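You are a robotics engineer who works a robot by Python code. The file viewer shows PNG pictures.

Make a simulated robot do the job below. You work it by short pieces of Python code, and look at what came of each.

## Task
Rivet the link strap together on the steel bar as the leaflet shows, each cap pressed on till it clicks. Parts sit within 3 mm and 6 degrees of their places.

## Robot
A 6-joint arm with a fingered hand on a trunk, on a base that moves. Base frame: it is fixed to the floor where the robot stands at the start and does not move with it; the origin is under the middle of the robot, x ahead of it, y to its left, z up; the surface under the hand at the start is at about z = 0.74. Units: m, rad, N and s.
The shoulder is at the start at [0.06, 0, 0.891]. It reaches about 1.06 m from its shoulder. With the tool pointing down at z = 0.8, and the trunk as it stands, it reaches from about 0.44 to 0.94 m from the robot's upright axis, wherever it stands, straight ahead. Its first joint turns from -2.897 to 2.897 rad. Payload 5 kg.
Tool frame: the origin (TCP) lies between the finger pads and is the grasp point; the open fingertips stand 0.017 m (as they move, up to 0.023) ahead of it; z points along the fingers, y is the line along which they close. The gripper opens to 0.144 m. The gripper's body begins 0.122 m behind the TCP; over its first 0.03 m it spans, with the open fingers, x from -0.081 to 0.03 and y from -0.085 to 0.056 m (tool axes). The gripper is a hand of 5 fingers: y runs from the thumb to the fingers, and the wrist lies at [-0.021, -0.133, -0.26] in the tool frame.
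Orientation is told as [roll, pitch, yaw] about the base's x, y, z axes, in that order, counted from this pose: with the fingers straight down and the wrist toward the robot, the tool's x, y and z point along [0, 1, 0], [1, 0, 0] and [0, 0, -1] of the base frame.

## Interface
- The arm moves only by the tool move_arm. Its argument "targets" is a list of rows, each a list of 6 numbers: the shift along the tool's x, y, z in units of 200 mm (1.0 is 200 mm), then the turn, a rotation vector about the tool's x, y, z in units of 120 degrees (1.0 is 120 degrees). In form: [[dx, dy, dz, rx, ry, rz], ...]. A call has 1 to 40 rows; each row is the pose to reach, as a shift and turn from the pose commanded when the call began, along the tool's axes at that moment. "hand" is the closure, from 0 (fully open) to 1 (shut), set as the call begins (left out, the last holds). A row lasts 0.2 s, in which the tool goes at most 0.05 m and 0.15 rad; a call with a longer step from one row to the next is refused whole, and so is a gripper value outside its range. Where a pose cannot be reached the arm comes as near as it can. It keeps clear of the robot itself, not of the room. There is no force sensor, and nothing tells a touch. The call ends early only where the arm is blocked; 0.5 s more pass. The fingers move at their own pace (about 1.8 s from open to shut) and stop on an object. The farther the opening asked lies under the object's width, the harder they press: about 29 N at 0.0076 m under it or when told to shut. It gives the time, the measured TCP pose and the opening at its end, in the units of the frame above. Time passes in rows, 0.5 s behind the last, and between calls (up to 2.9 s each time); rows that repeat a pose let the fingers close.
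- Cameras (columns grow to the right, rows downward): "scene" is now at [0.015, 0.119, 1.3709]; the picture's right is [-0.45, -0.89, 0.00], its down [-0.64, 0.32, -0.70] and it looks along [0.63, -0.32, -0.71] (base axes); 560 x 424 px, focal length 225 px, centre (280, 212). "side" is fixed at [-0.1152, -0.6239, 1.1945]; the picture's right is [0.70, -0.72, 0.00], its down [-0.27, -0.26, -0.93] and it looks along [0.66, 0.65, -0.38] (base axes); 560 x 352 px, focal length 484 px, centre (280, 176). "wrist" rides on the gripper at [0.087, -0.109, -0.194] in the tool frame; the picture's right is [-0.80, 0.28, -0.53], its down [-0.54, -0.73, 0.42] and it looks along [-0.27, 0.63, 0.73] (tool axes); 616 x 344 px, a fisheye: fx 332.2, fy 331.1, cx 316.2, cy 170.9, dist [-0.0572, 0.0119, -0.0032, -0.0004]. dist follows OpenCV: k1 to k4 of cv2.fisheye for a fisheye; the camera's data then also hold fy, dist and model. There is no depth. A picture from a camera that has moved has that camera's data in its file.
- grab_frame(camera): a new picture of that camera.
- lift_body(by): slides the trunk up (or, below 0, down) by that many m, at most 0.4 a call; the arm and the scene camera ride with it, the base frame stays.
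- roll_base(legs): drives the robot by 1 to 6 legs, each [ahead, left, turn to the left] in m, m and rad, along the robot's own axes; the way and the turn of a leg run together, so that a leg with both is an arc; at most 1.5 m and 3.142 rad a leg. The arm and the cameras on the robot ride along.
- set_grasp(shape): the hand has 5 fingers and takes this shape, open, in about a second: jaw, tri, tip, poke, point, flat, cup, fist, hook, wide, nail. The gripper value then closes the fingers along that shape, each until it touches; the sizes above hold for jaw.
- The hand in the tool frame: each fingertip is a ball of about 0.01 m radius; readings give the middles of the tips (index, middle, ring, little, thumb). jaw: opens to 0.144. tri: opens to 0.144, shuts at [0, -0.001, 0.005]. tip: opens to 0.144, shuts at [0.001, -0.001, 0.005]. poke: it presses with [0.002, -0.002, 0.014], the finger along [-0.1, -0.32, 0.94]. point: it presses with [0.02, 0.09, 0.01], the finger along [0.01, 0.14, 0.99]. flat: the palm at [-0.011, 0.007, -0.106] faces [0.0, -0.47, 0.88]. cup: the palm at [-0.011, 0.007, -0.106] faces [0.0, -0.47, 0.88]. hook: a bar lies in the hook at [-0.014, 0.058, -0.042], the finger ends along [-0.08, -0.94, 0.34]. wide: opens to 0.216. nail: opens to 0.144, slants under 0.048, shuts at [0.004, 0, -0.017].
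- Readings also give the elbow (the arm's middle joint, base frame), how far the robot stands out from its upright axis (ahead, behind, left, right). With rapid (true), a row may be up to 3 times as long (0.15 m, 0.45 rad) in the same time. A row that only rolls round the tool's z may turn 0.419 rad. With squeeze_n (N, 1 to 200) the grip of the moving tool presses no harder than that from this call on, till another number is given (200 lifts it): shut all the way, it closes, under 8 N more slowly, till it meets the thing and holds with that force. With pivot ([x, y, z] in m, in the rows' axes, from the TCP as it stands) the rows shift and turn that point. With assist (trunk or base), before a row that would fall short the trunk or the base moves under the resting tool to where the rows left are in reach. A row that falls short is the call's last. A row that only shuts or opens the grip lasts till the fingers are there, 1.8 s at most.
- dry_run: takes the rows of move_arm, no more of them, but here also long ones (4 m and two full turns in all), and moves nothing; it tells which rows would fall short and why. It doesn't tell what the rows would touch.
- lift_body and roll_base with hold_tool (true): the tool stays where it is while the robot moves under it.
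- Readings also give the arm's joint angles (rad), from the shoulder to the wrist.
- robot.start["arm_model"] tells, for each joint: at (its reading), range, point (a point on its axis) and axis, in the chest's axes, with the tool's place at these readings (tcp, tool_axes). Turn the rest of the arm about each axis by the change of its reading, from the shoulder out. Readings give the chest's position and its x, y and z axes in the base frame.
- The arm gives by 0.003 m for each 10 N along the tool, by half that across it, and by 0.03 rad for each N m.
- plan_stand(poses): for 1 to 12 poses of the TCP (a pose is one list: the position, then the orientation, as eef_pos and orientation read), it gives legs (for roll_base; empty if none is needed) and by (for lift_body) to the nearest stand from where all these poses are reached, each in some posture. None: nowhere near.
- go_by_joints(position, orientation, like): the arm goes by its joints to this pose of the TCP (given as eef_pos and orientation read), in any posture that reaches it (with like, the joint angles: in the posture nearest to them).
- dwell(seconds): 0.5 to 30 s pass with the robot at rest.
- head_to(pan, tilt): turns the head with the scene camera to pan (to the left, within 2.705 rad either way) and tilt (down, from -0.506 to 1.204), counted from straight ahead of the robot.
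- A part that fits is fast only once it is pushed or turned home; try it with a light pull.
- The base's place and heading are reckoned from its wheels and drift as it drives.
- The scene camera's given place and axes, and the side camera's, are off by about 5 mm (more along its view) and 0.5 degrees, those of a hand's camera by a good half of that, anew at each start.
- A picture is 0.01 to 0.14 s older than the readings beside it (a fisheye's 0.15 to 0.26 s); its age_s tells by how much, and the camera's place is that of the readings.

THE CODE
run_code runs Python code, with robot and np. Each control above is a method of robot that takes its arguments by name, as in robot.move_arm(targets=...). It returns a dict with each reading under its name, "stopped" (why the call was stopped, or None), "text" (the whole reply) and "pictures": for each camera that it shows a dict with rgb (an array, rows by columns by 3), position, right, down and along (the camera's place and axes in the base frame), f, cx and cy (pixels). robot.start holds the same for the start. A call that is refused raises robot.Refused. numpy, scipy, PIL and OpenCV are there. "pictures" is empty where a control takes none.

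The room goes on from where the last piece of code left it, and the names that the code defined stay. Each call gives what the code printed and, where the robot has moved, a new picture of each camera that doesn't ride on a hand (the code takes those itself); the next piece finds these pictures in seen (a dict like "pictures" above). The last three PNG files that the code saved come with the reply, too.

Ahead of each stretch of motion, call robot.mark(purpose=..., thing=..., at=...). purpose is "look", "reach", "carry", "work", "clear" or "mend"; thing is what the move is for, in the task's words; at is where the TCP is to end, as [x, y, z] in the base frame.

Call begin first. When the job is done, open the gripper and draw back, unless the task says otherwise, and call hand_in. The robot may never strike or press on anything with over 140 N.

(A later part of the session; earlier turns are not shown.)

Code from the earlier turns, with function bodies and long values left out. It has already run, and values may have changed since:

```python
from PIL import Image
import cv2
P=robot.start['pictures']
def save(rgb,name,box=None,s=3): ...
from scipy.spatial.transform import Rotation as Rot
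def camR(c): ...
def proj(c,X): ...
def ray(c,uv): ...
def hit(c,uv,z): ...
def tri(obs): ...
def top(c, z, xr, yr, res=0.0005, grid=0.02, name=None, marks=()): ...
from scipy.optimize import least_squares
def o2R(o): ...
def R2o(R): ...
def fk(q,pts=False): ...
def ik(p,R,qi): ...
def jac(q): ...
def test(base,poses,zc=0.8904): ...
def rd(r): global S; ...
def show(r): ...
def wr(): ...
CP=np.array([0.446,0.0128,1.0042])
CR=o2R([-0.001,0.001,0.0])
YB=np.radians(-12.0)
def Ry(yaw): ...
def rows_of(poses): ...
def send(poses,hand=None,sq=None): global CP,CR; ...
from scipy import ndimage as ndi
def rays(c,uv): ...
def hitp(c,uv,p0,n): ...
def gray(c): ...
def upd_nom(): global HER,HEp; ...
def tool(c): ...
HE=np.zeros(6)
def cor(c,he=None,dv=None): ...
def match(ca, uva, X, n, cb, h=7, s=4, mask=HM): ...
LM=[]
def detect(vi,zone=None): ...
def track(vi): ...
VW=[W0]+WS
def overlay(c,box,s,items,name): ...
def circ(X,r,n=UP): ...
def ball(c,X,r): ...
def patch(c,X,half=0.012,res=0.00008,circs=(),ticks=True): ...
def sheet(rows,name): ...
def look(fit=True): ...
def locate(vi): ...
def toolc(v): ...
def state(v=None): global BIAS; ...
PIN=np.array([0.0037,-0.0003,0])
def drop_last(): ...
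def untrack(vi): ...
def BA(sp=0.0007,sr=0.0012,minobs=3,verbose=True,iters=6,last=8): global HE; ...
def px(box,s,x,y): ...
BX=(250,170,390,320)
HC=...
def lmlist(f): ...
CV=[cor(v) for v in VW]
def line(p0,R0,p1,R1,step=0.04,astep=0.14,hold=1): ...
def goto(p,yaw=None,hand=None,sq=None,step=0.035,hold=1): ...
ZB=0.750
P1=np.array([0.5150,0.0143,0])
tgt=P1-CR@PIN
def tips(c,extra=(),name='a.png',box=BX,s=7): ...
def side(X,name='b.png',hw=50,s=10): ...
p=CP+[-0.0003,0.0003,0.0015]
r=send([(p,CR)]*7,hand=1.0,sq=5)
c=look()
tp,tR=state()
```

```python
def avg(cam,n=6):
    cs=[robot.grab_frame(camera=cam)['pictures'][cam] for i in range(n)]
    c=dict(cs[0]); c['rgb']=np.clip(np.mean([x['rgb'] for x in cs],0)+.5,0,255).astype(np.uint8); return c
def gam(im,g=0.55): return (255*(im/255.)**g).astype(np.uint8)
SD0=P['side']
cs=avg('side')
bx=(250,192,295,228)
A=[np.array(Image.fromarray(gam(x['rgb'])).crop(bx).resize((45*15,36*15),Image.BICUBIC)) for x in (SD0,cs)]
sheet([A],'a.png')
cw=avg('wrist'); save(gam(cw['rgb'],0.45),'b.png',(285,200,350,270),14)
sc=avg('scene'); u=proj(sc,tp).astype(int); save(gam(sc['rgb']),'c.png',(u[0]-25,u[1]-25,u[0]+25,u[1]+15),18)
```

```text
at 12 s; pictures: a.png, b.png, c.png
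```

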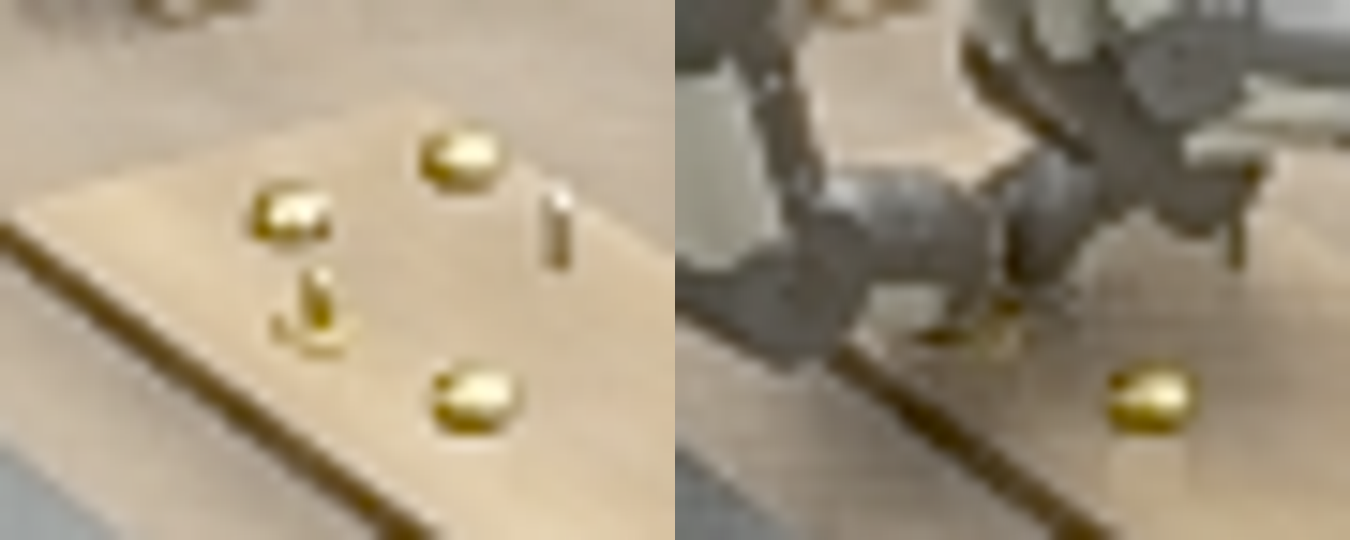

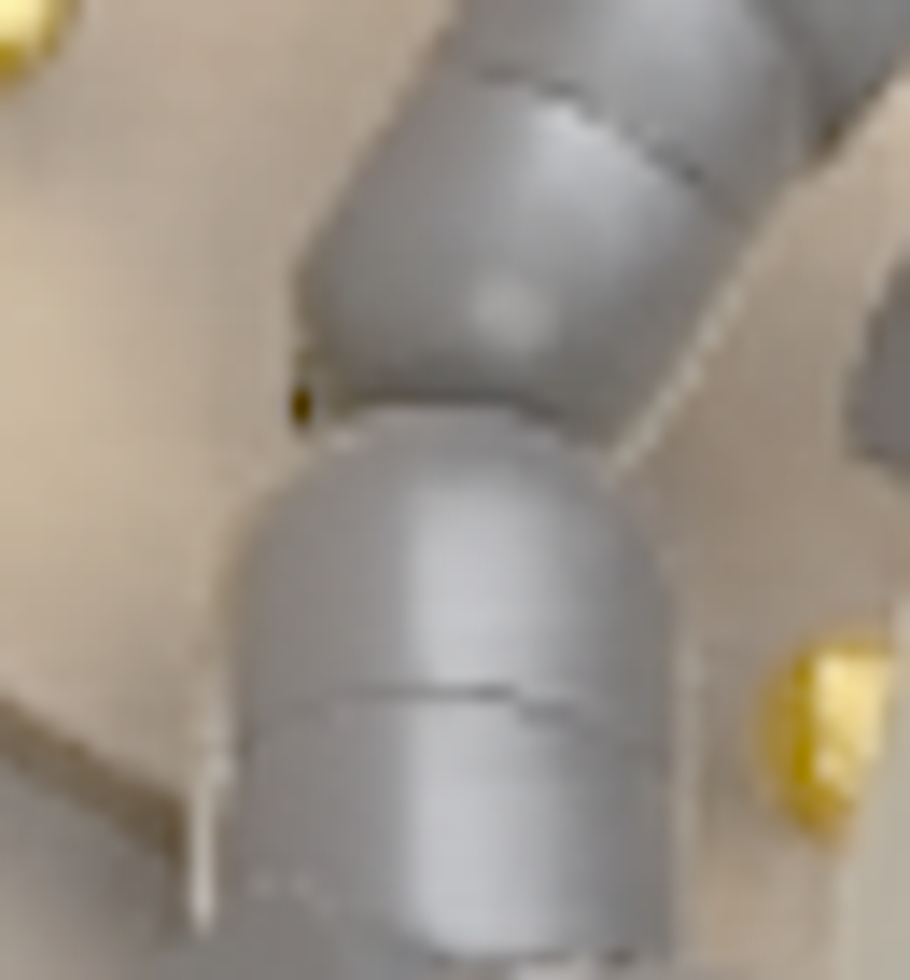

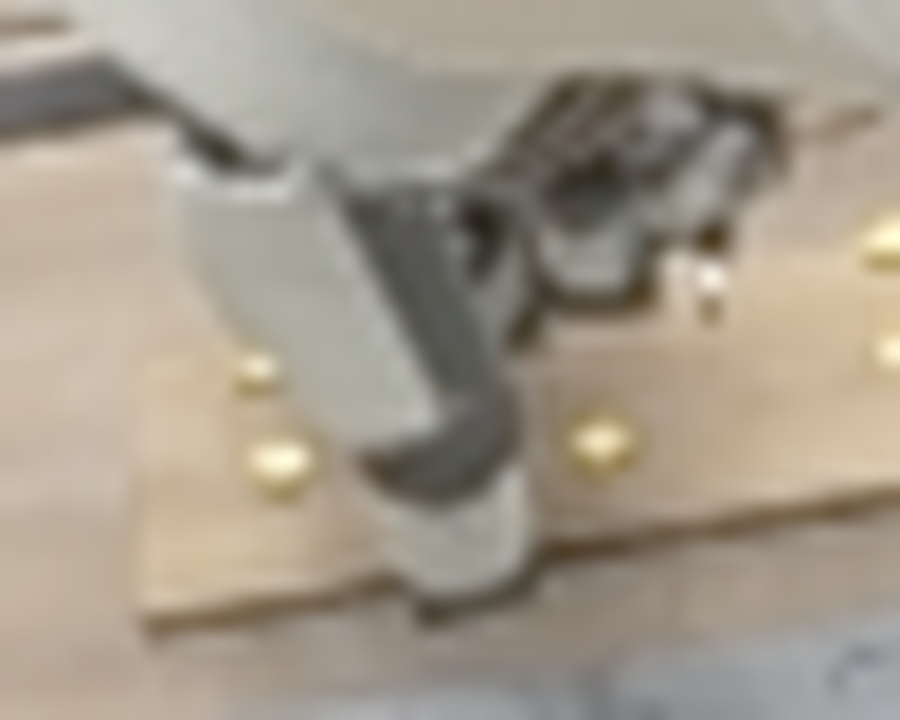

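```python
GP=(tp.copy(),tR.copy())
robot.mark(purpose='carry',thing='post 1',at=[0.436,0.0,0.755])
r=send([(CP+[0,0,z],CR) for z in (0.006,0.014,0.022,0.028,0.028)]); print(r['fingertips'])
c=look(); tp,tR=state()
tips(c,[(circ(P1+[0,0,ZB+.001],0.006),(255,0,255))]); 
def side(X,name='b.png',hw=30,s=15,g=0.6):
    c=avg('side',4); u=proj(c,np.array(X)).astype(int)
    save(gam(c['rgb'],g),name,(u[0]-hw,u[1]-int(hw*.8),u[0]+hw,u[1]+int(hw*.8)),s); return c
side(tp);
```

```text
t 13.7 cmd [0.5146 0.0116 0.773 ] meas-cmd mm [ 1.1 -0.4  1.2] ori [0.001, 0.003, -0.207] cmd [ 0.     0.    -0.209] w 0.0  
[[0.005, 0.0073, -0.0158], [-0.0119, -0.0043, -0.0771], [-0.0357, -0.0089, -0.0874], [-0.0517, -0.0104, -0.0945], [0.0034, -0.011, -0.0184]]
view 8 n 214 dv [ 0.56 -0.21  0.4  -0.76  0.54 -0.65] med px 0.09
tool [515.37  11.66 773.5 ] bias [0.75 0.09 0.52] rot err mrad [0.9 1.  1. ]
at 14 s; pictures: scene, side, a.png, b.png
```

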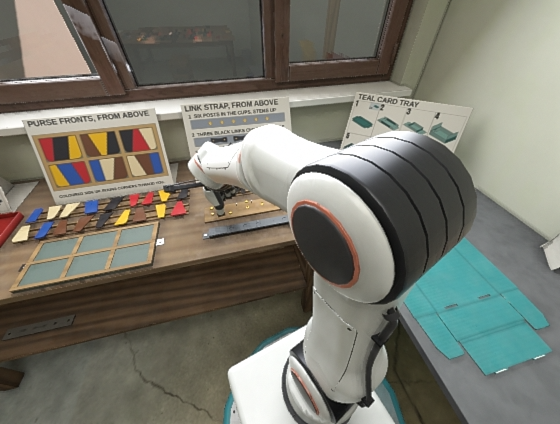

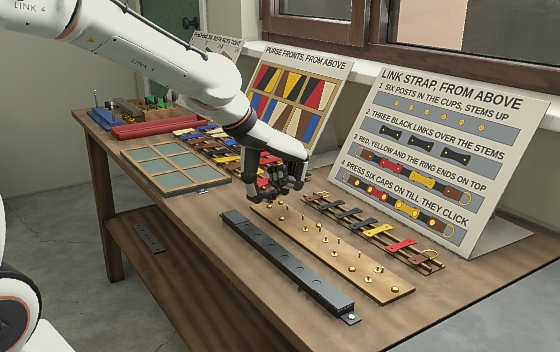

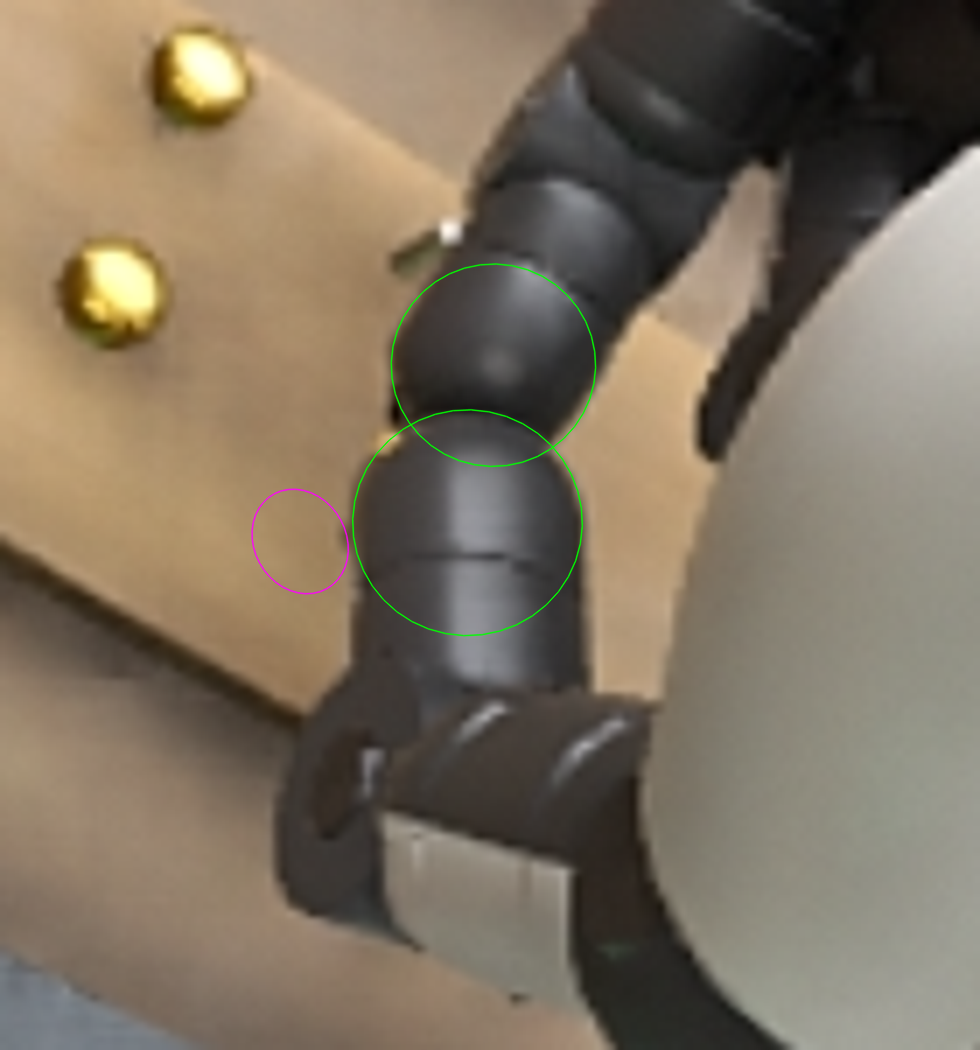

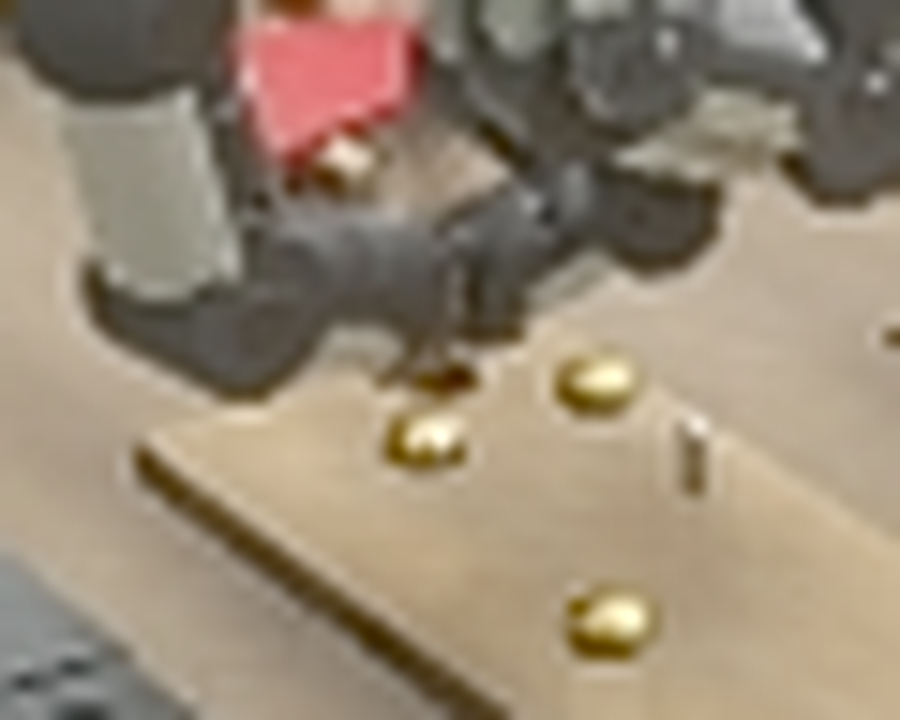

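```python
FL=GP[1].T@(P1+[0,0,ZB+.001]-GP[0]); print('flange in tool',FL)
BA(last=4)
# side camera: match landmarks into the side picture taken at the start
SD=dict(SD0); gray(SD)
def side_cal(iters=3):
    global SDV
    for it in range(iters):
        cb=cor(SD,np.zeros(6),SDV); CC={}; X=[];U=[]
        for l in LM:
            if 'sd' not in l or l['sd'][2]>0.002 or l.get('dead'): continue
            if l['ref'] not in CC:
                cc=cor(VW[l['ref']]); cc['rf']=cv2.GaussianBlur(cc['rf'],(0,0),1.0); CC[l['ref']]=cc
            m=match(CC[l['ref']],l['o'][l['ref']],l['X'],l['n'],cb,h=5,s=5 if it==0 else 2,mask=None)
            if m: X.append(l['X']);U.append(m[0])
        X=np.array(X);U=np.array(U)
        f=lambda d:np.r_[((proj(cor(SD,np.zeros(6),d),X)-U)/0.3).ravel(),d/np.r_[[.007]*3,[.01]*3]]
        rr=least_squares(f,SDV,loss='cauchy',x_scale=1e-3); SDV=rr.x
        print(len(X),np.round(SDV*1000,1),np.median(np.abs(rr.fun[:-6]))*.3)
SDV=np.zeros(6); side_cal()
def scor(c): return cor(c,np.zeros(6),SDV)
c=VW[-1]; tp,tR=state()
cw=dict(c); cw['rgb']=gam(avg('wrist')['rgb'],0.6)
a=tips(cw,[(circ(tp+tR@FL,0.006),(255,0,255))],None,(285,205,345,265),11)
cs=scor(avg('side')); cs['rgb']=gam(cs['rgb'],0.6); u=proj(cs,tp).astype(int)
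b=overlay(cs,(u[0]-15,u[1]-16,u[0]+15,u[1]+14),22,[(circ(tp+tR@FL,0.006),(255,0,255))],None)
sheet([[a,b]],'a.png')
cs0=scor(SD); overlay(cs0,(215,190,335,280),10,[(circ(P1+[0,0,ZB+.001],0.006),(255,0,255)),(np.array([0.512,0.0764,ZB]),(255,0,0)),(np.array([0.4513,0.0881,0.7476]),(255,0,0))],'b.png');
```

```text
flange in tool [ 0.00314561 -0.00113458 -0.00522135]
HE [ 0.4  -0.13  0.17 -0.04  0.12  0.32] sd [0.68 0.78 1.57 2.64 2.4  3.39] 288
5 205 [ 0.39  0.18  0.18 -0.02 -0.84  0.6 ] med 0.047
6 195 [ 0.01  0.31 -0.43 -2.77 -0.78  1.46] med 0.046
7 195 [-0.46 -0.26  0.24  0.07 -0.43 -0.16] med 0.049
8 225 [ 0.58 -0.13  0.38  0.25  0.94 -0.82] med 0.054
89 [ 6.6 14.  -2.3 -4.3 -4.1 -5. ] 0.3261609431995112
83 [ 2.  15.6 -3.8 -4.5 -6.8 -8.1] 0.28410342908648545
85 [ 2.5 15.5 -3.3 -4.5 -6.2 -7.8] 0.3001313574189908
tool [515.29  11.92 773.33] bias [0.67 0.35 0.35] rot err mrad [1.9 1.4 0.8]
at 14 s; pictures: a.png, b.png
```

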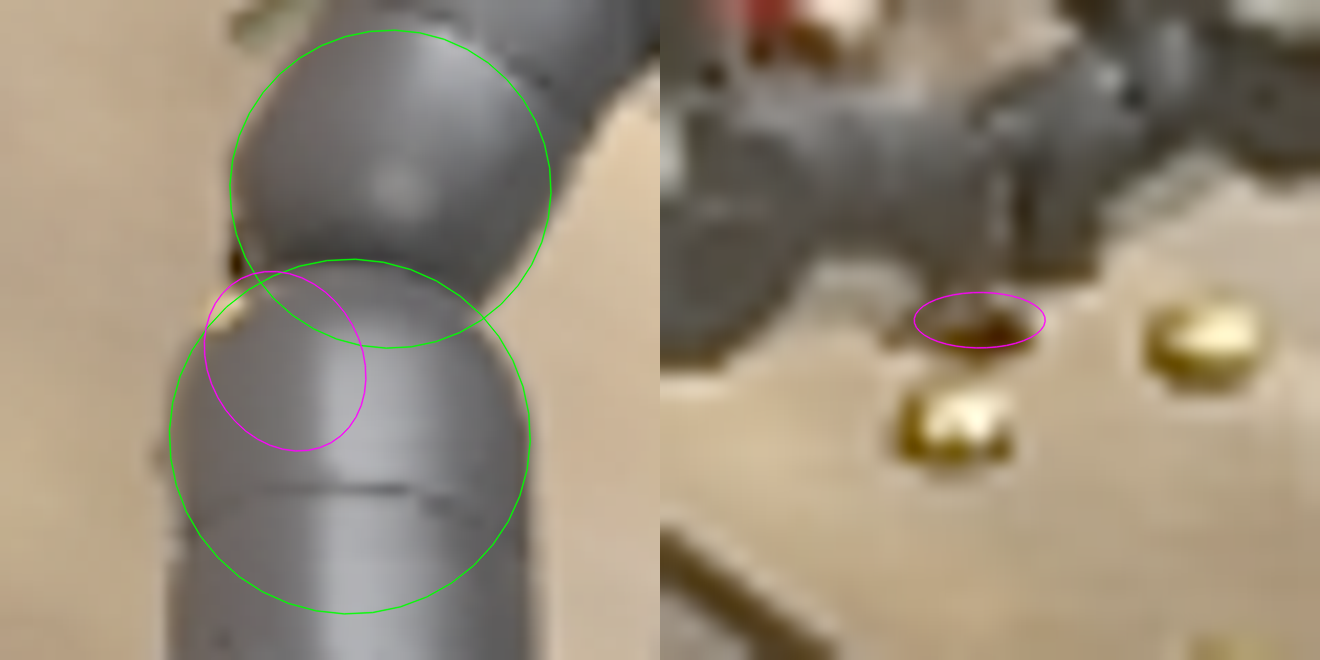

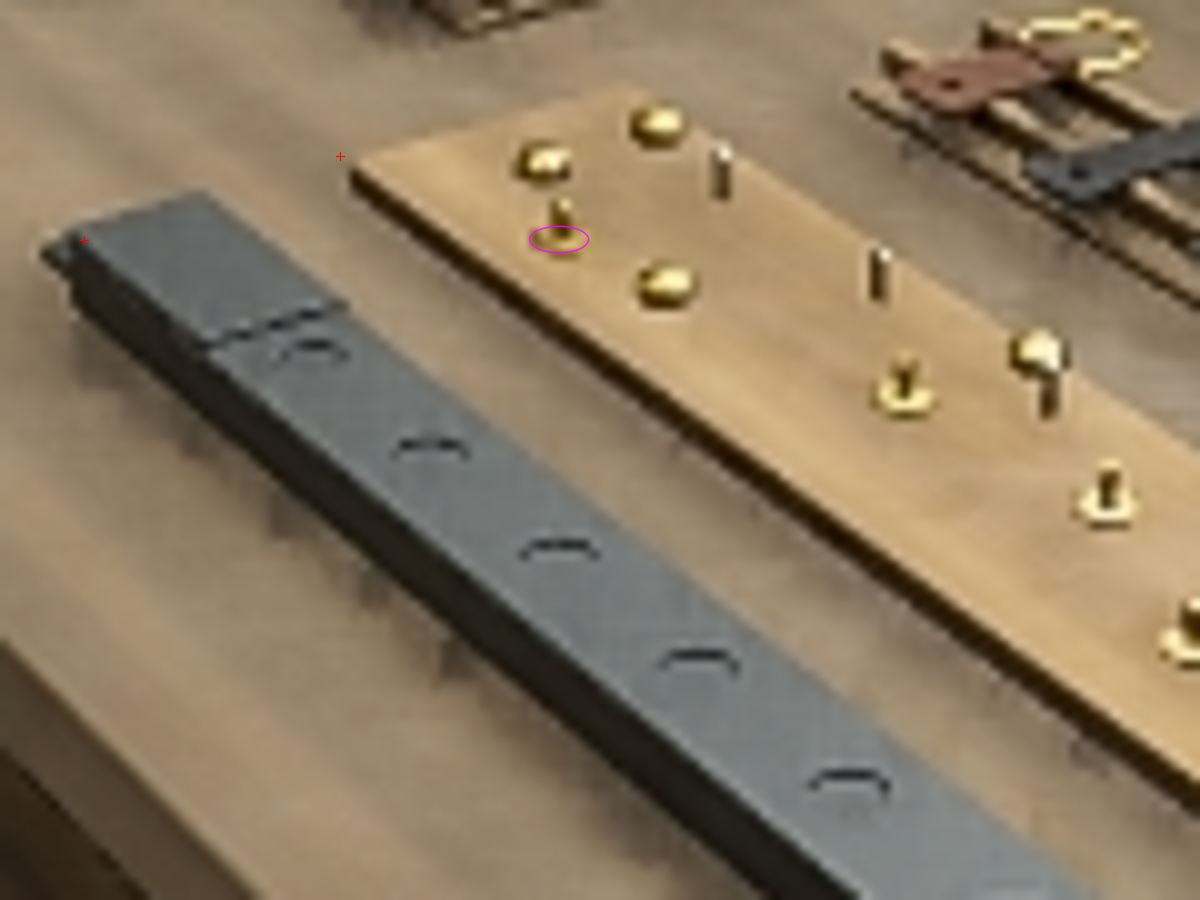

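```python
CV=[cor(v) for v in VW]; cs0=scor(SD)
# bar top edges: find z at which the side and wrist views agree
def prof(c,X0,d,z,half=0.03,along=None,ls=np.linspace(-0.01,0.01,21)):
    t=np.arange(-half,half,0.0001)
    Xs=X0[None,None,:]+t[:,None,None]*d+ls[None,:,None]*along; Xs[...,2]=z
    uv=proj(c,Xs).astype(np.float32); im=cv2.remap(c['rgb'].astype(np.float32),uv[...,0],uv[...,1],cv2.INTER_CUBIC)
    return t,im.mean(1)
EX=np.array([np.cos(YB),np.sin(YB),0]); EY=np.array([-np.sin(YB),np.cos(YB),0])
import matplotlib; matplotlib.use('Agg'); import matplotlib.pyplot as plt
fig,ax=plt.subplots(3,1,figsize=(13,10))
X0=np.array([0.432,-0.017,0])
for c,nm in [(cs0,'side'),(CV[1],'w1'),(CV[2],'w2')]:
    t,p=prof(c,X0,EX,0.758,along=EY); ax[0].plot(t*1000,p[:,2]-p[:,0],label=nm); ax[1].plot(t*1000,p.mean(1),label=nm)
    t,p=prof(c,np.array([0.54,0.03,0]),EX,0.750,0.05,along=EY,ls=np.linspace(-0.015,-0.010,5)); ax[2].plot(t*1000,p[:,0],label=nm)
for a in ax: a.legend(); a.grid(); a.minorticks_on()
plt.tight_layout(); plt.savefig('a.png'); plt.close()
```

```text
Traceback (most recent call last):
  File "code26", line 10, in <module>
    import matplotlib; matplotlib.use('Agg'); import matplotlib.pyplot as plt
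    ^^^^^^^^^^^^^^^^^
ModuleNotFoundError: No module named 'matplotlib'
at 14 s; pictures: none, as the robot has not moved
```

```python
def edges(t,v,thr=0.25):
    g=np.gradient(ndi.gaussian_filter1d(v,3)); m=np.abs(g).max(); out=[]
    for i in range(1,len(g)-1):
        if abs(g[i])>thr*m and abs(g[i])>=abs(g[i-1]) and abs(g[i])>abs(g[i+1]): out.append((round(t[i]*1000,1),round(float(g[i]),1)))
    return out
X0=np.array([0.432,-0.017,0])
for c,nm in [(cs0,'side'),(CV[1],'w1'),(CV[2],'w2')]:
    t,p=prof(c,X0,EX,0.758,along=EY); print(nm,c['position'].round(3),'blue',edges(t,p[:,2],0.15)); print('    b-r',edges(t,p[:,2]-p[:,0],0.3))
    t,p=prof(c,np.array([0.53,0.0,0]),EX,0.750,0.05,along=EY,ls=np.linspace(-0.035,-0.02,15)); print('   board',edges(t,p[:,0],0.2))
a=top(cs0,0.758,(0.35,0.48),(-0.33,0.11),0.00033); b=top(CV[2],0.758,(0.35,0.48),(-0.33,0.11),0.00033)
sheet([[a],[b]],'a.png')
```

```text
side [-0.113 -0.608  1.191] blue [(np.float64(-29.1), -2.0), (np.float64(-25.9), 0.6), (np.float64(-16.8), 3.4), (np.float64(-13.5), -0.6), (np.float64(15.0), 0.7)]
    b-r [(np.float64(-29.1), 0.3), (np.float64(15.1), -0.7)]
   board [(np.float64(-42.1), -2.6), (np.float64(-35.4), 4.7), (np.float64(-18.5), -1.6), (np.float64(-11.7), 1.2), (np.float64(28.6), -1.1), (np.float64(33.2), 1.9), (np.float64(36.7), -1.8)]
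w1 [0.336 0.1   1.197] blue [(np.float64(-21.2), -1.7), (np.float64(-18.0), 6.0), (np.float64(13.8), -2.2)]
    b-r [(np.float64(-20.3), 0.7), (np.float64(13.9), -1.3)]
   board [(np.float64(-39.2), -3.2), (np.float64(-36.2), 5.9), (np.float64(35.4), -1.3)]
w2 [0.372 0.102 1.083] blue [(np.float64(-21.1), -1.5), (np.float64(-17.9), 7.1), (np.float64(13.8), -2.5)]
    b-r [(np.float64(-18.3), 0.7), (np.float64(13.8), -1.5)]
   board [(np.float64(-39.3), -3.4), (np.float64(-36.2), 7.2), (np.float64(-14.6), 1.5), (np.float64(35.3), -1.5)]
at 14 s; pictures: a.png
```

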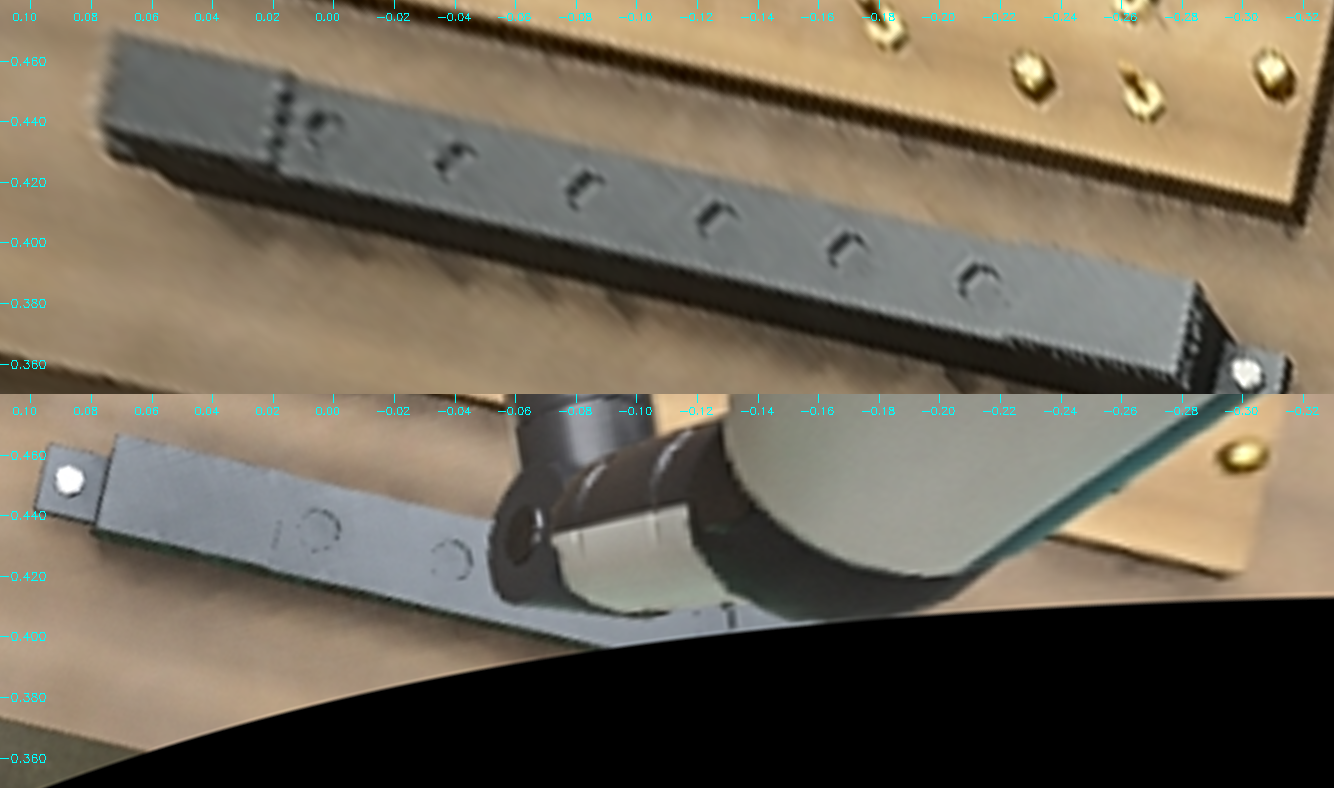

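```python
ZBAR=0.758
CUP=[np.array([0.4367,0.0043,ZBAR])]
def at_tool(Xw,Xt,R=None): return np.asarray(Xw)-(CR if R is None else R)@np.asarray(Xt)
tgt=at_tool(CUP[0]+[0,0,0.026],FL)
r=goto(tgt-BIAS,step=0.035)
c=look(); tp,tR=state(); save(c['rgb'],'a.png',None,2)
detect(len(VW)-1)
for k in range(len(VW)): track(k)
BA(last=3); tp,tR=state()
cc=cor(c)
tips(c,[(circ(tp+tR@FL,0.006),(255,0,255)),(circ(CUP[0],0.007),(255,255,0))],'b.png');
```

```text
t 15.0 cmd [4.365e-01 6.000e-04 7.784e-01] meas-cmd mm [-0.5 -0.8 -0.2] ori [0.001, 0.001, -0.207] cmd [ 0.     0.    -0.209] w 0.0  
view 9 n 149 dv [ 0.07 -0.08 -0.24  2.23 -1.38 -0.69] med px 0.09
tool [4.3519e+02 1.0000e-02 7.7865e+02] bias [-1.29 -0.62  0.23] rot err mrad [ 2.5 -3.1  1.1]
HE [ 0.42 -0.3   0.25  0.78  0.34  1.06] sd [0.67 0.77 1.54 2.54 2.37 3.21] 321
7 216 [-0.5  -0.3   0.31 -0.19  0.1   0.03] med 0.048
8 247 [ 0.54 -0.15  0.41 -0.06  1.27 -0.61] med 0.061
9 184 [ 0.11  0.01 -0.35  1.85 -1.56 -0.95] med 0.047
tool [4.3523e+02 1.0000e-02 7.7859e+02] bias [-1.25 -0.63  0.17] rot err mrad [ 2.2 -3.3  0.9]
at 15 s; pictures: scene, side, a.png, b.png
```

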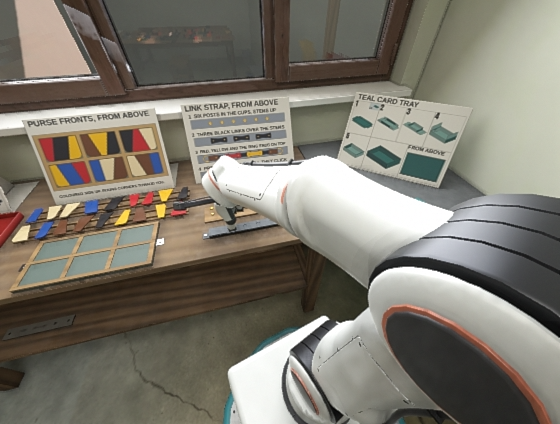

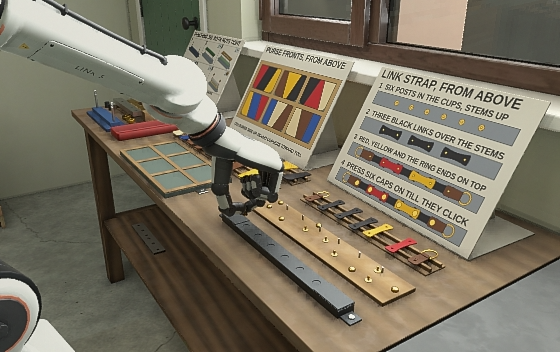

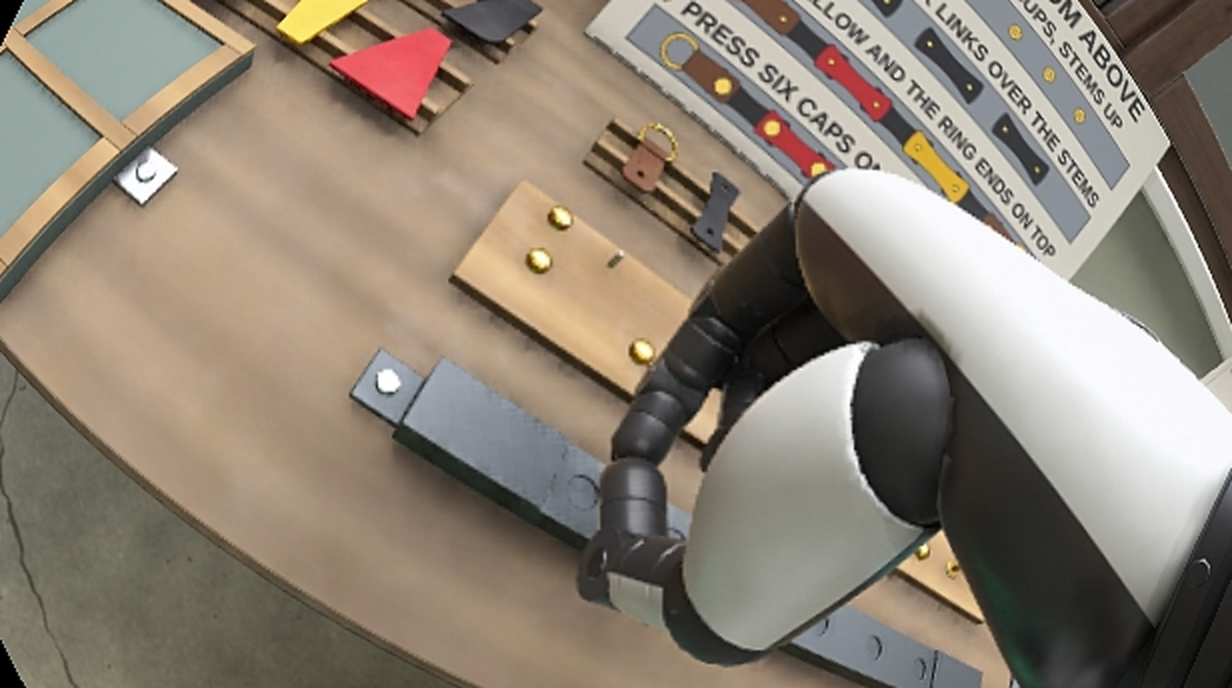

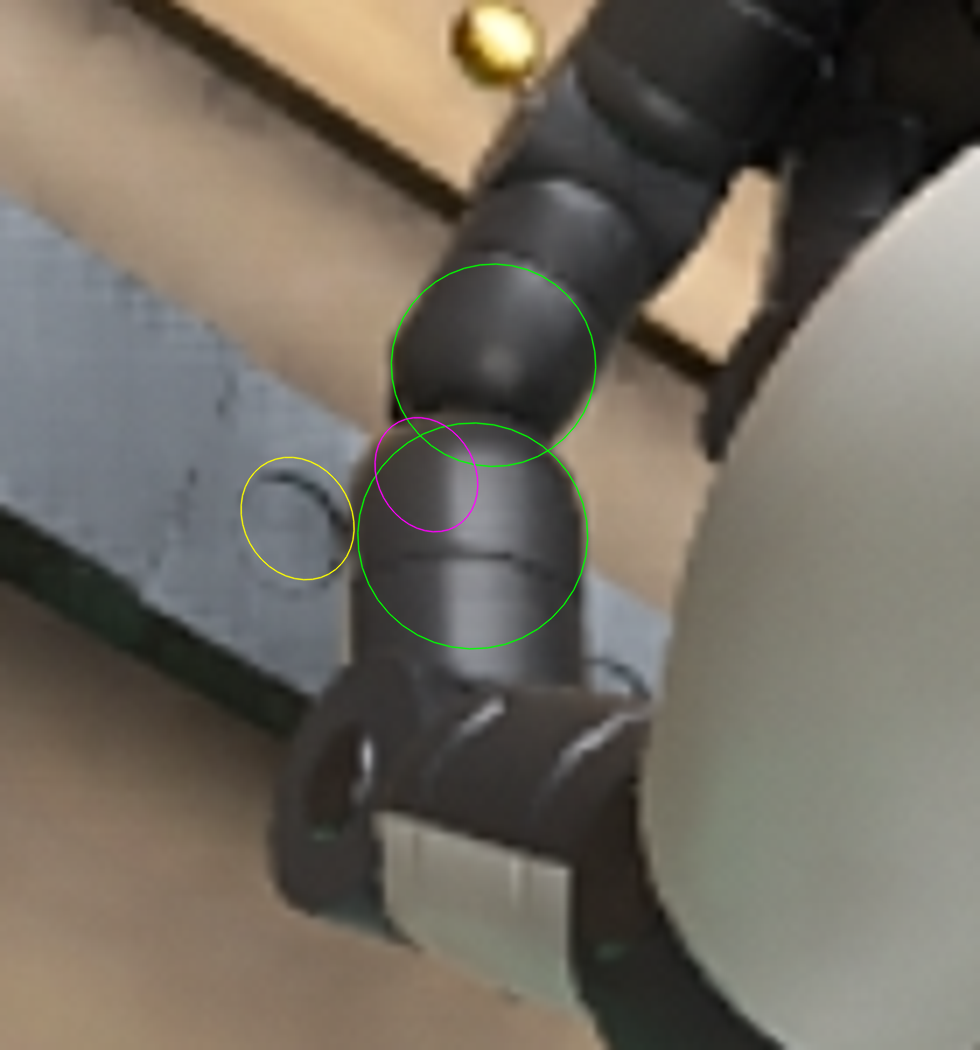

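```python
np.set_printoptions(suppress=True,linewidth=160)
side_cal(1)
CV=[cor(v) for v in VW]; cs0=scor(SD)
def edges(t,v,thr=0.25):
    g=np.gradient(ndi.gaussian_filter1d(v,3)); m=np.abs(g).max(); out=[]
    for i in range(1,len(g)-1):
        if abs(g[i])>thr*m and abs(g[i])>=abs(g[i-1]) and abs(g[i])>abs(g[i+1]): out.append((round(float(t[i])*1000,1),round(float(g[i]),1)))
    return out
X0=np.array([0.4445,0.045,0])
for c,nm in [(cs0,'side')]+[(CV[i],i) for i in (1,2,3,8,9)]:
    t,p=prof(c,X0,EX,0.7605,along=EY); print(nm,c['position'].round(3),'end block',edges(t,p[:,2],0.25))
    t,p=prof(c,np.array([0.54,0.045,0]),EX,0.750,0.05,along=EY,ls=np.linspace(0.006,0.018,15)); print('   board',edges(t,p[:,0],0.2))
def enh(im): 
    m=np.median(im); return np.clip((im.astype(float)-m)*3+150,0,255).astype(np.uint8)
def epatch(c,X,**k):
    d=dict(c); u=proj(c,X).astype(int); m=np.median(c['rgb'][u[1]-2:u[1]+3,u[0]-2:u[0]+3].reshape(-1,3),0); d['rgb']=np.clip((c['rgb']-m)*3+150,0,255).astype(np.uint8); return patch(d,X,**k)
CV[9]['rgb']=avg('wrist',8)['rgb']
sheet([[epatch(c,np.r_[CUP[0][:2],z],circs=[0.007]) for c in (CV[1],CV[2],CV[9],cs0)] for z in (0.758,0.7565)],'a.png')
```

```text
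102 [ 1.2 14.1  1.7 -4.9 -1.5 -8.6] 0.3243429758060188
side [-0.114 -0.61   1.196] end block [(-29.3, -1.3), (-26.4, -0.9), (-15.4, 2.7), (16.1, 1.4)]
   board [(-39.6, -2.5), (-34.6, 4.5)]
1 [0.336 0.1   1.197] end block [(-16.3, 5.7)]
   board [(-38.1, -2.9), (-35.2, 5.9), (36.3, -1.4)]
2 [0.372 0.102 1.084] end block [(-16.2, 6.3), (15.1, -1.7)]
   board [(-38.1, -2.9), (-35.3, 6.9), (36.1, -1.6)]
3 [0.426 0.12  0.982] end block [(-15.6, 2.5), (-13.6, 1.3), (-12.1, 1.3), (-9.3, 1.5), (15.2, -1.6)]
   board [(-37.9, -2.0), (-35.2, 7.8)]
8 [0.426 0.119 0.968] end block [(-15.6, 2.5), (-12.0, 1.3), (-11.4, 1.3), (-8.9, 1.5), (15.1, -1.9)]
   board [(-38.1, -2.2), (-35.3, 7.6), (36.1, -1.9)]
9 [0.346 0.107 0.973] end block [(-16.5, 7.6)]
   board [(-40.9, -3.4), (-35.7, 7.5)]
at 15 s; pictures: a.png
```

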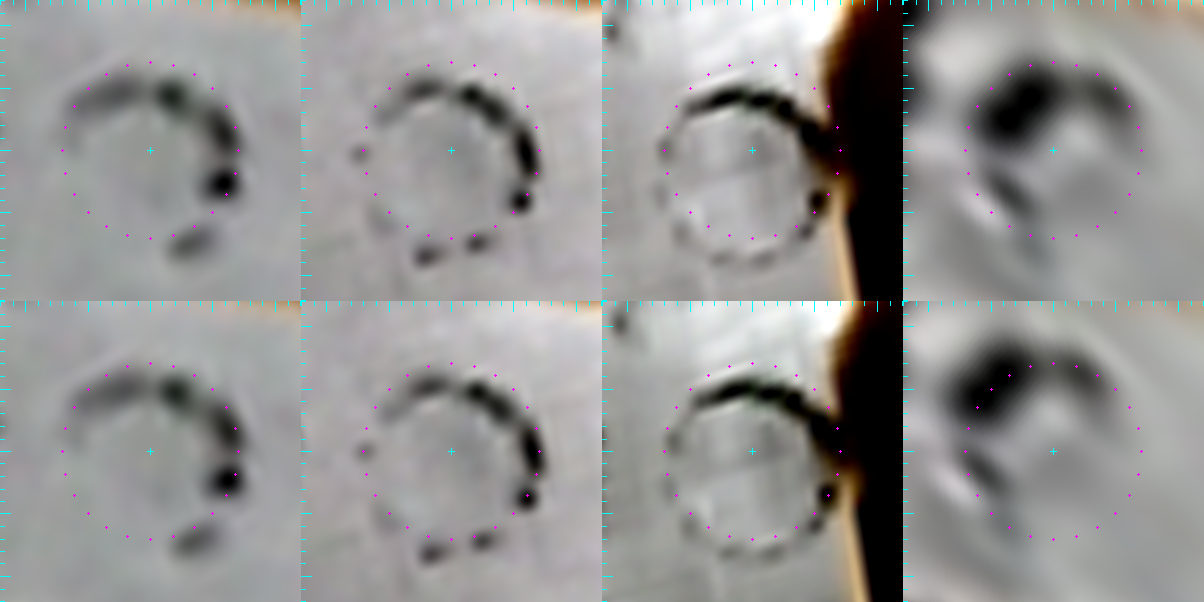

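```python
def tool_hit(v,uv,z):
    tp,tR=toolc(v); c=cor(v); d=tR.T@ray(c,uv); o=tR.T@(c['position']-tp); return o+d*(z-o[2])/d[2]
for z in (-0.004,-0.005,-0.006,-0.007):
    print(z,[np.round(tool_hit(VW[8],u,z)*1000,1) for u in [(306.0,228.5),(299.0,246.0)]], 'open',[np.round(tool_hit(VW[5],px(BX,7,*u),z)*1000,1) for u in [(452,308),(505,350)]])
P1=hit(CV[5],px(BX,7,394,461),ZB+0.0008); g=toolc(VW[7]); FL=g[1].T@(P1-g[0]); print(P1,FL)
ims=[]
for i in (3,5,6,8,9):
    ims.append(np.array(Image.fromarray(gam(CV[i]['rgb'],0.5)).crop((288,195,338,275)).resize((50*6,80*6),Image.BICUBIC)))
sheet([ims],'a.png'); side(tp,hw=22,s=22);
```

```text
-0.004 [array([ 8.1,  3.9, -4. ]), array([  8.5, -11.1,  -4. ])] open [array([ 6.2, 18.4, -4. ]), array([-1.1, 17.4, -4. ])]
-0.005 [array([ 8.5,  3.3, -5. ]), array([  8.9, -11.6,  -5. ])] open [array([ 6.6, 17.7, -5. ]), array([-0.7, 16.7, -5. ])]
-0.006 [array([ 9. ,  2.7, -6. ]), array([  9.3, -12.1,  -6. ])] open [array([ 7., 17., -6.]), array([-0.2, 16.1, -6. ])]
-0.007 [array([ 9.4,  2.1, -7. ]), array([  9.7, -12.6,  -7. ])] open [array([ 7.4, 16.3, -7. ]), array([ 0.3, 15.4, -7. ])]
[0.51469594 0.01477812 0.7508    ] [ 0.00336877 -0.00132885 -0.00522274]
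at 15 s; pictures: a.png, b.png
```

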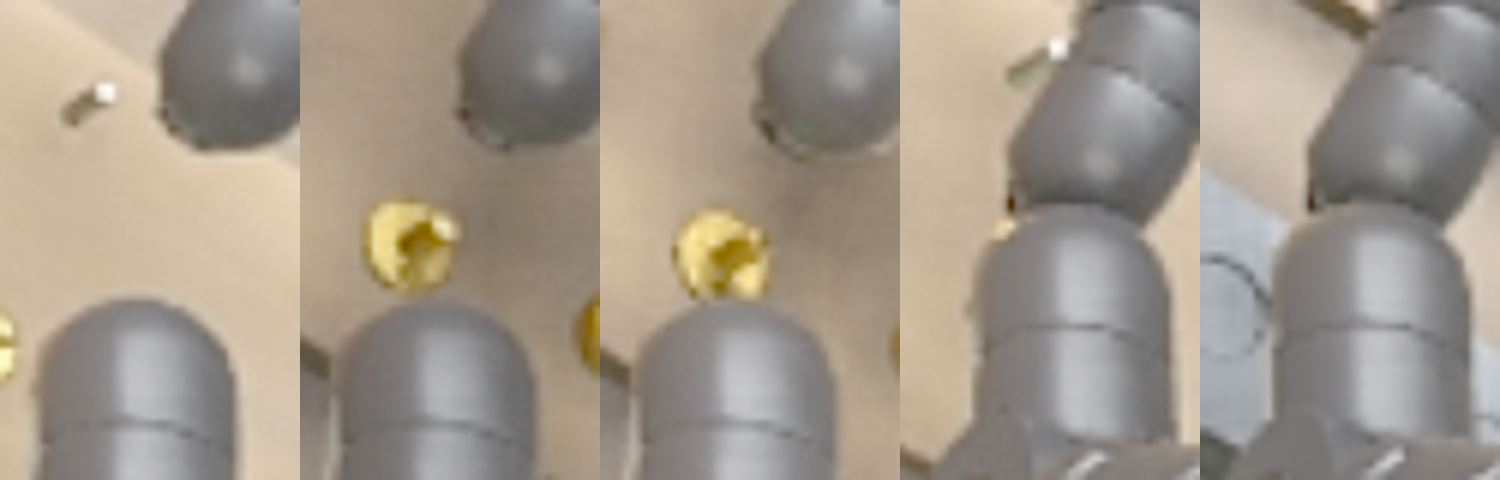

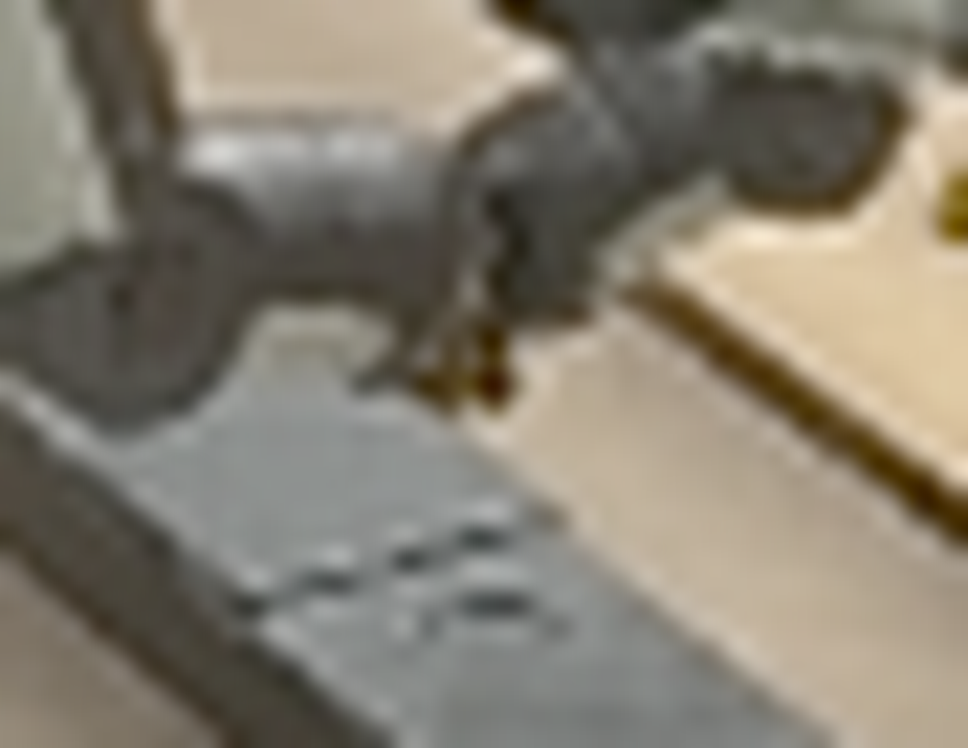

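```python
CUP[0]=np.array([0.4348,0.0046,ZBAR])
FL=np.array([0.0034,-0.0014,-0.0052])
tgt=at_tool(CUP[0]+[0,0,0.0008+0.002],FL,tR)
r=goto(tgt-BIAS,step=0.012)
c=look(); tp,tR=state(); print('flange-cup mm',np.round((tp+tR@FL-CUP[0])*1000,2))
def both(c,items,name='a.png',X=None,box=(278,200,353,275)):
    tp,tR=toolc(c); cw=dict(c); cw['rgb']=gam(avg('wrist',3)['rgb'],0.65)
    a=overlay(cor(cw),box,660/(box[3]-box[1]),items,None)
    cs=scor(avg('side',4)); cs['rgb']=gam(cs['rgb'],0.65); u=proj(cs,tp if X is None else X).astype(int)
    b=overlay(cs,(u[0]-16,u[1]-17,u[0]+17,u[1]+16),20,items,None)
    sheet([[a,b]],name)
MG=(255,0,255);YE=(255,255,0);CY=(0,255,255)
both(c,[(circ(tp+tR@FL,0.006),MG),(circ(CUP[0],0.0069),YE)])
```

```text
t 16.1 cmd [0.4367 0.0016 0.7554] meas-cmd mm [-1.1 -0.7  0.9] ori [0.001, 0.003, -0.207] cmd [ 0.     0.    -0.209] w 0.0  
view 10 n 126 dv [ 0.28  0.26  0.18  1.34  0.6  -0.06] med px 0.08
tool [435.36   1.24 755.8 ] bias [-1.37 -0.39  0.38] rot err mrad [1.9 2.8 2.3]
flange-cup mm [-0.09  0.25  3.01]
at 16 s; pictures: scene, side, a.png
```

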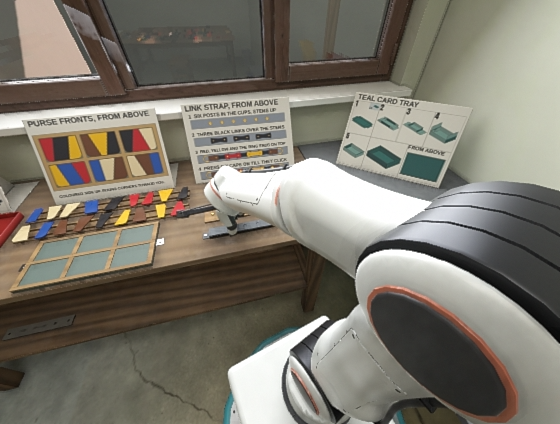

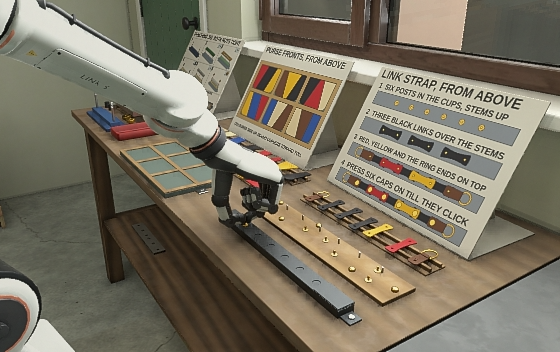

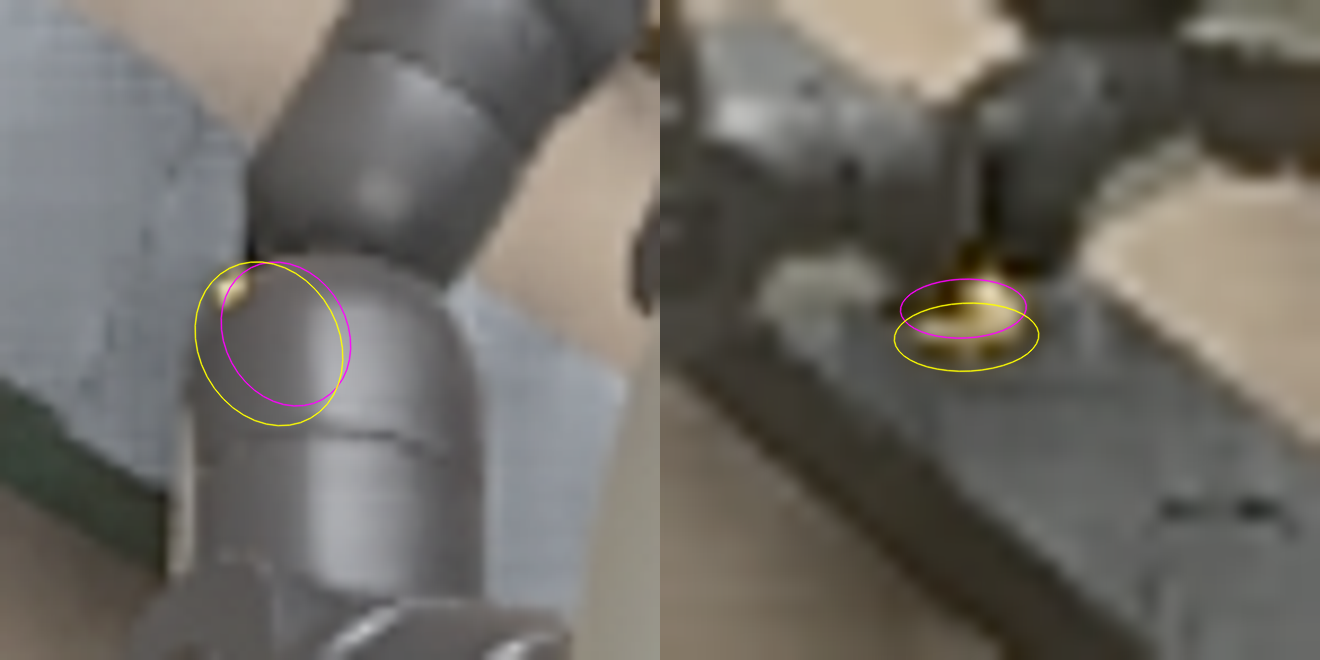

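```python
p=CP+[0.0001,-0.0002,-0.0031]
r=send([(CP+(p-CP)*0.6,CR),(p,CR)])
robot.mark(purpose='clear',thing='post 1',at=[0.436,0.001,0.78])
r=send([(CP+[0,0,z],CR) for z in (0,0.0005,0.002,0.009,0.02,0.028,0.028)],hand=0.91); print(r['fingertips'])
c=look(); tp,tR=state()
both(c,[(circ(CUP[0],0.0069),YE)],X=CUP[0],box=(265,205,340,280))
```

```text
t 16.8 cmd [0.4368 0.0014 0.7523] meas-cmd mm [-0.8  0.3  0.4] ori [0.001, 0.003, -0.207] cmd [ 0.     0.    -0.209] w 0.0  
t 19.4 cmd [0.4368 0.0014 0.7803] meas-cmd mm [-0.5 -0.7 -0. ] ori [0.001, 0.001, -0.207] cmd [ 0.     0.    -0.209] w 0.0138  
[[0.0038, 0.0179, -0.0153], [-0.011, -0.0049, -0.0663], [-0.0353, -0.0101, -0.0792], [-0.0507, -0.012, -0.0883], [0.0028, -0.018, -0.0174]]
view 11 n 180 dv [ 0.14  0.26 -0.94  1.75 -0.67 -1.56] med px 0.08
tool [435.47   0.98 780.28] bias [-1.36 -0.45 -0.05] rot err mrad [1.7 0.8 0.9]
at 19 s; pictures: scene, side, a.png
```

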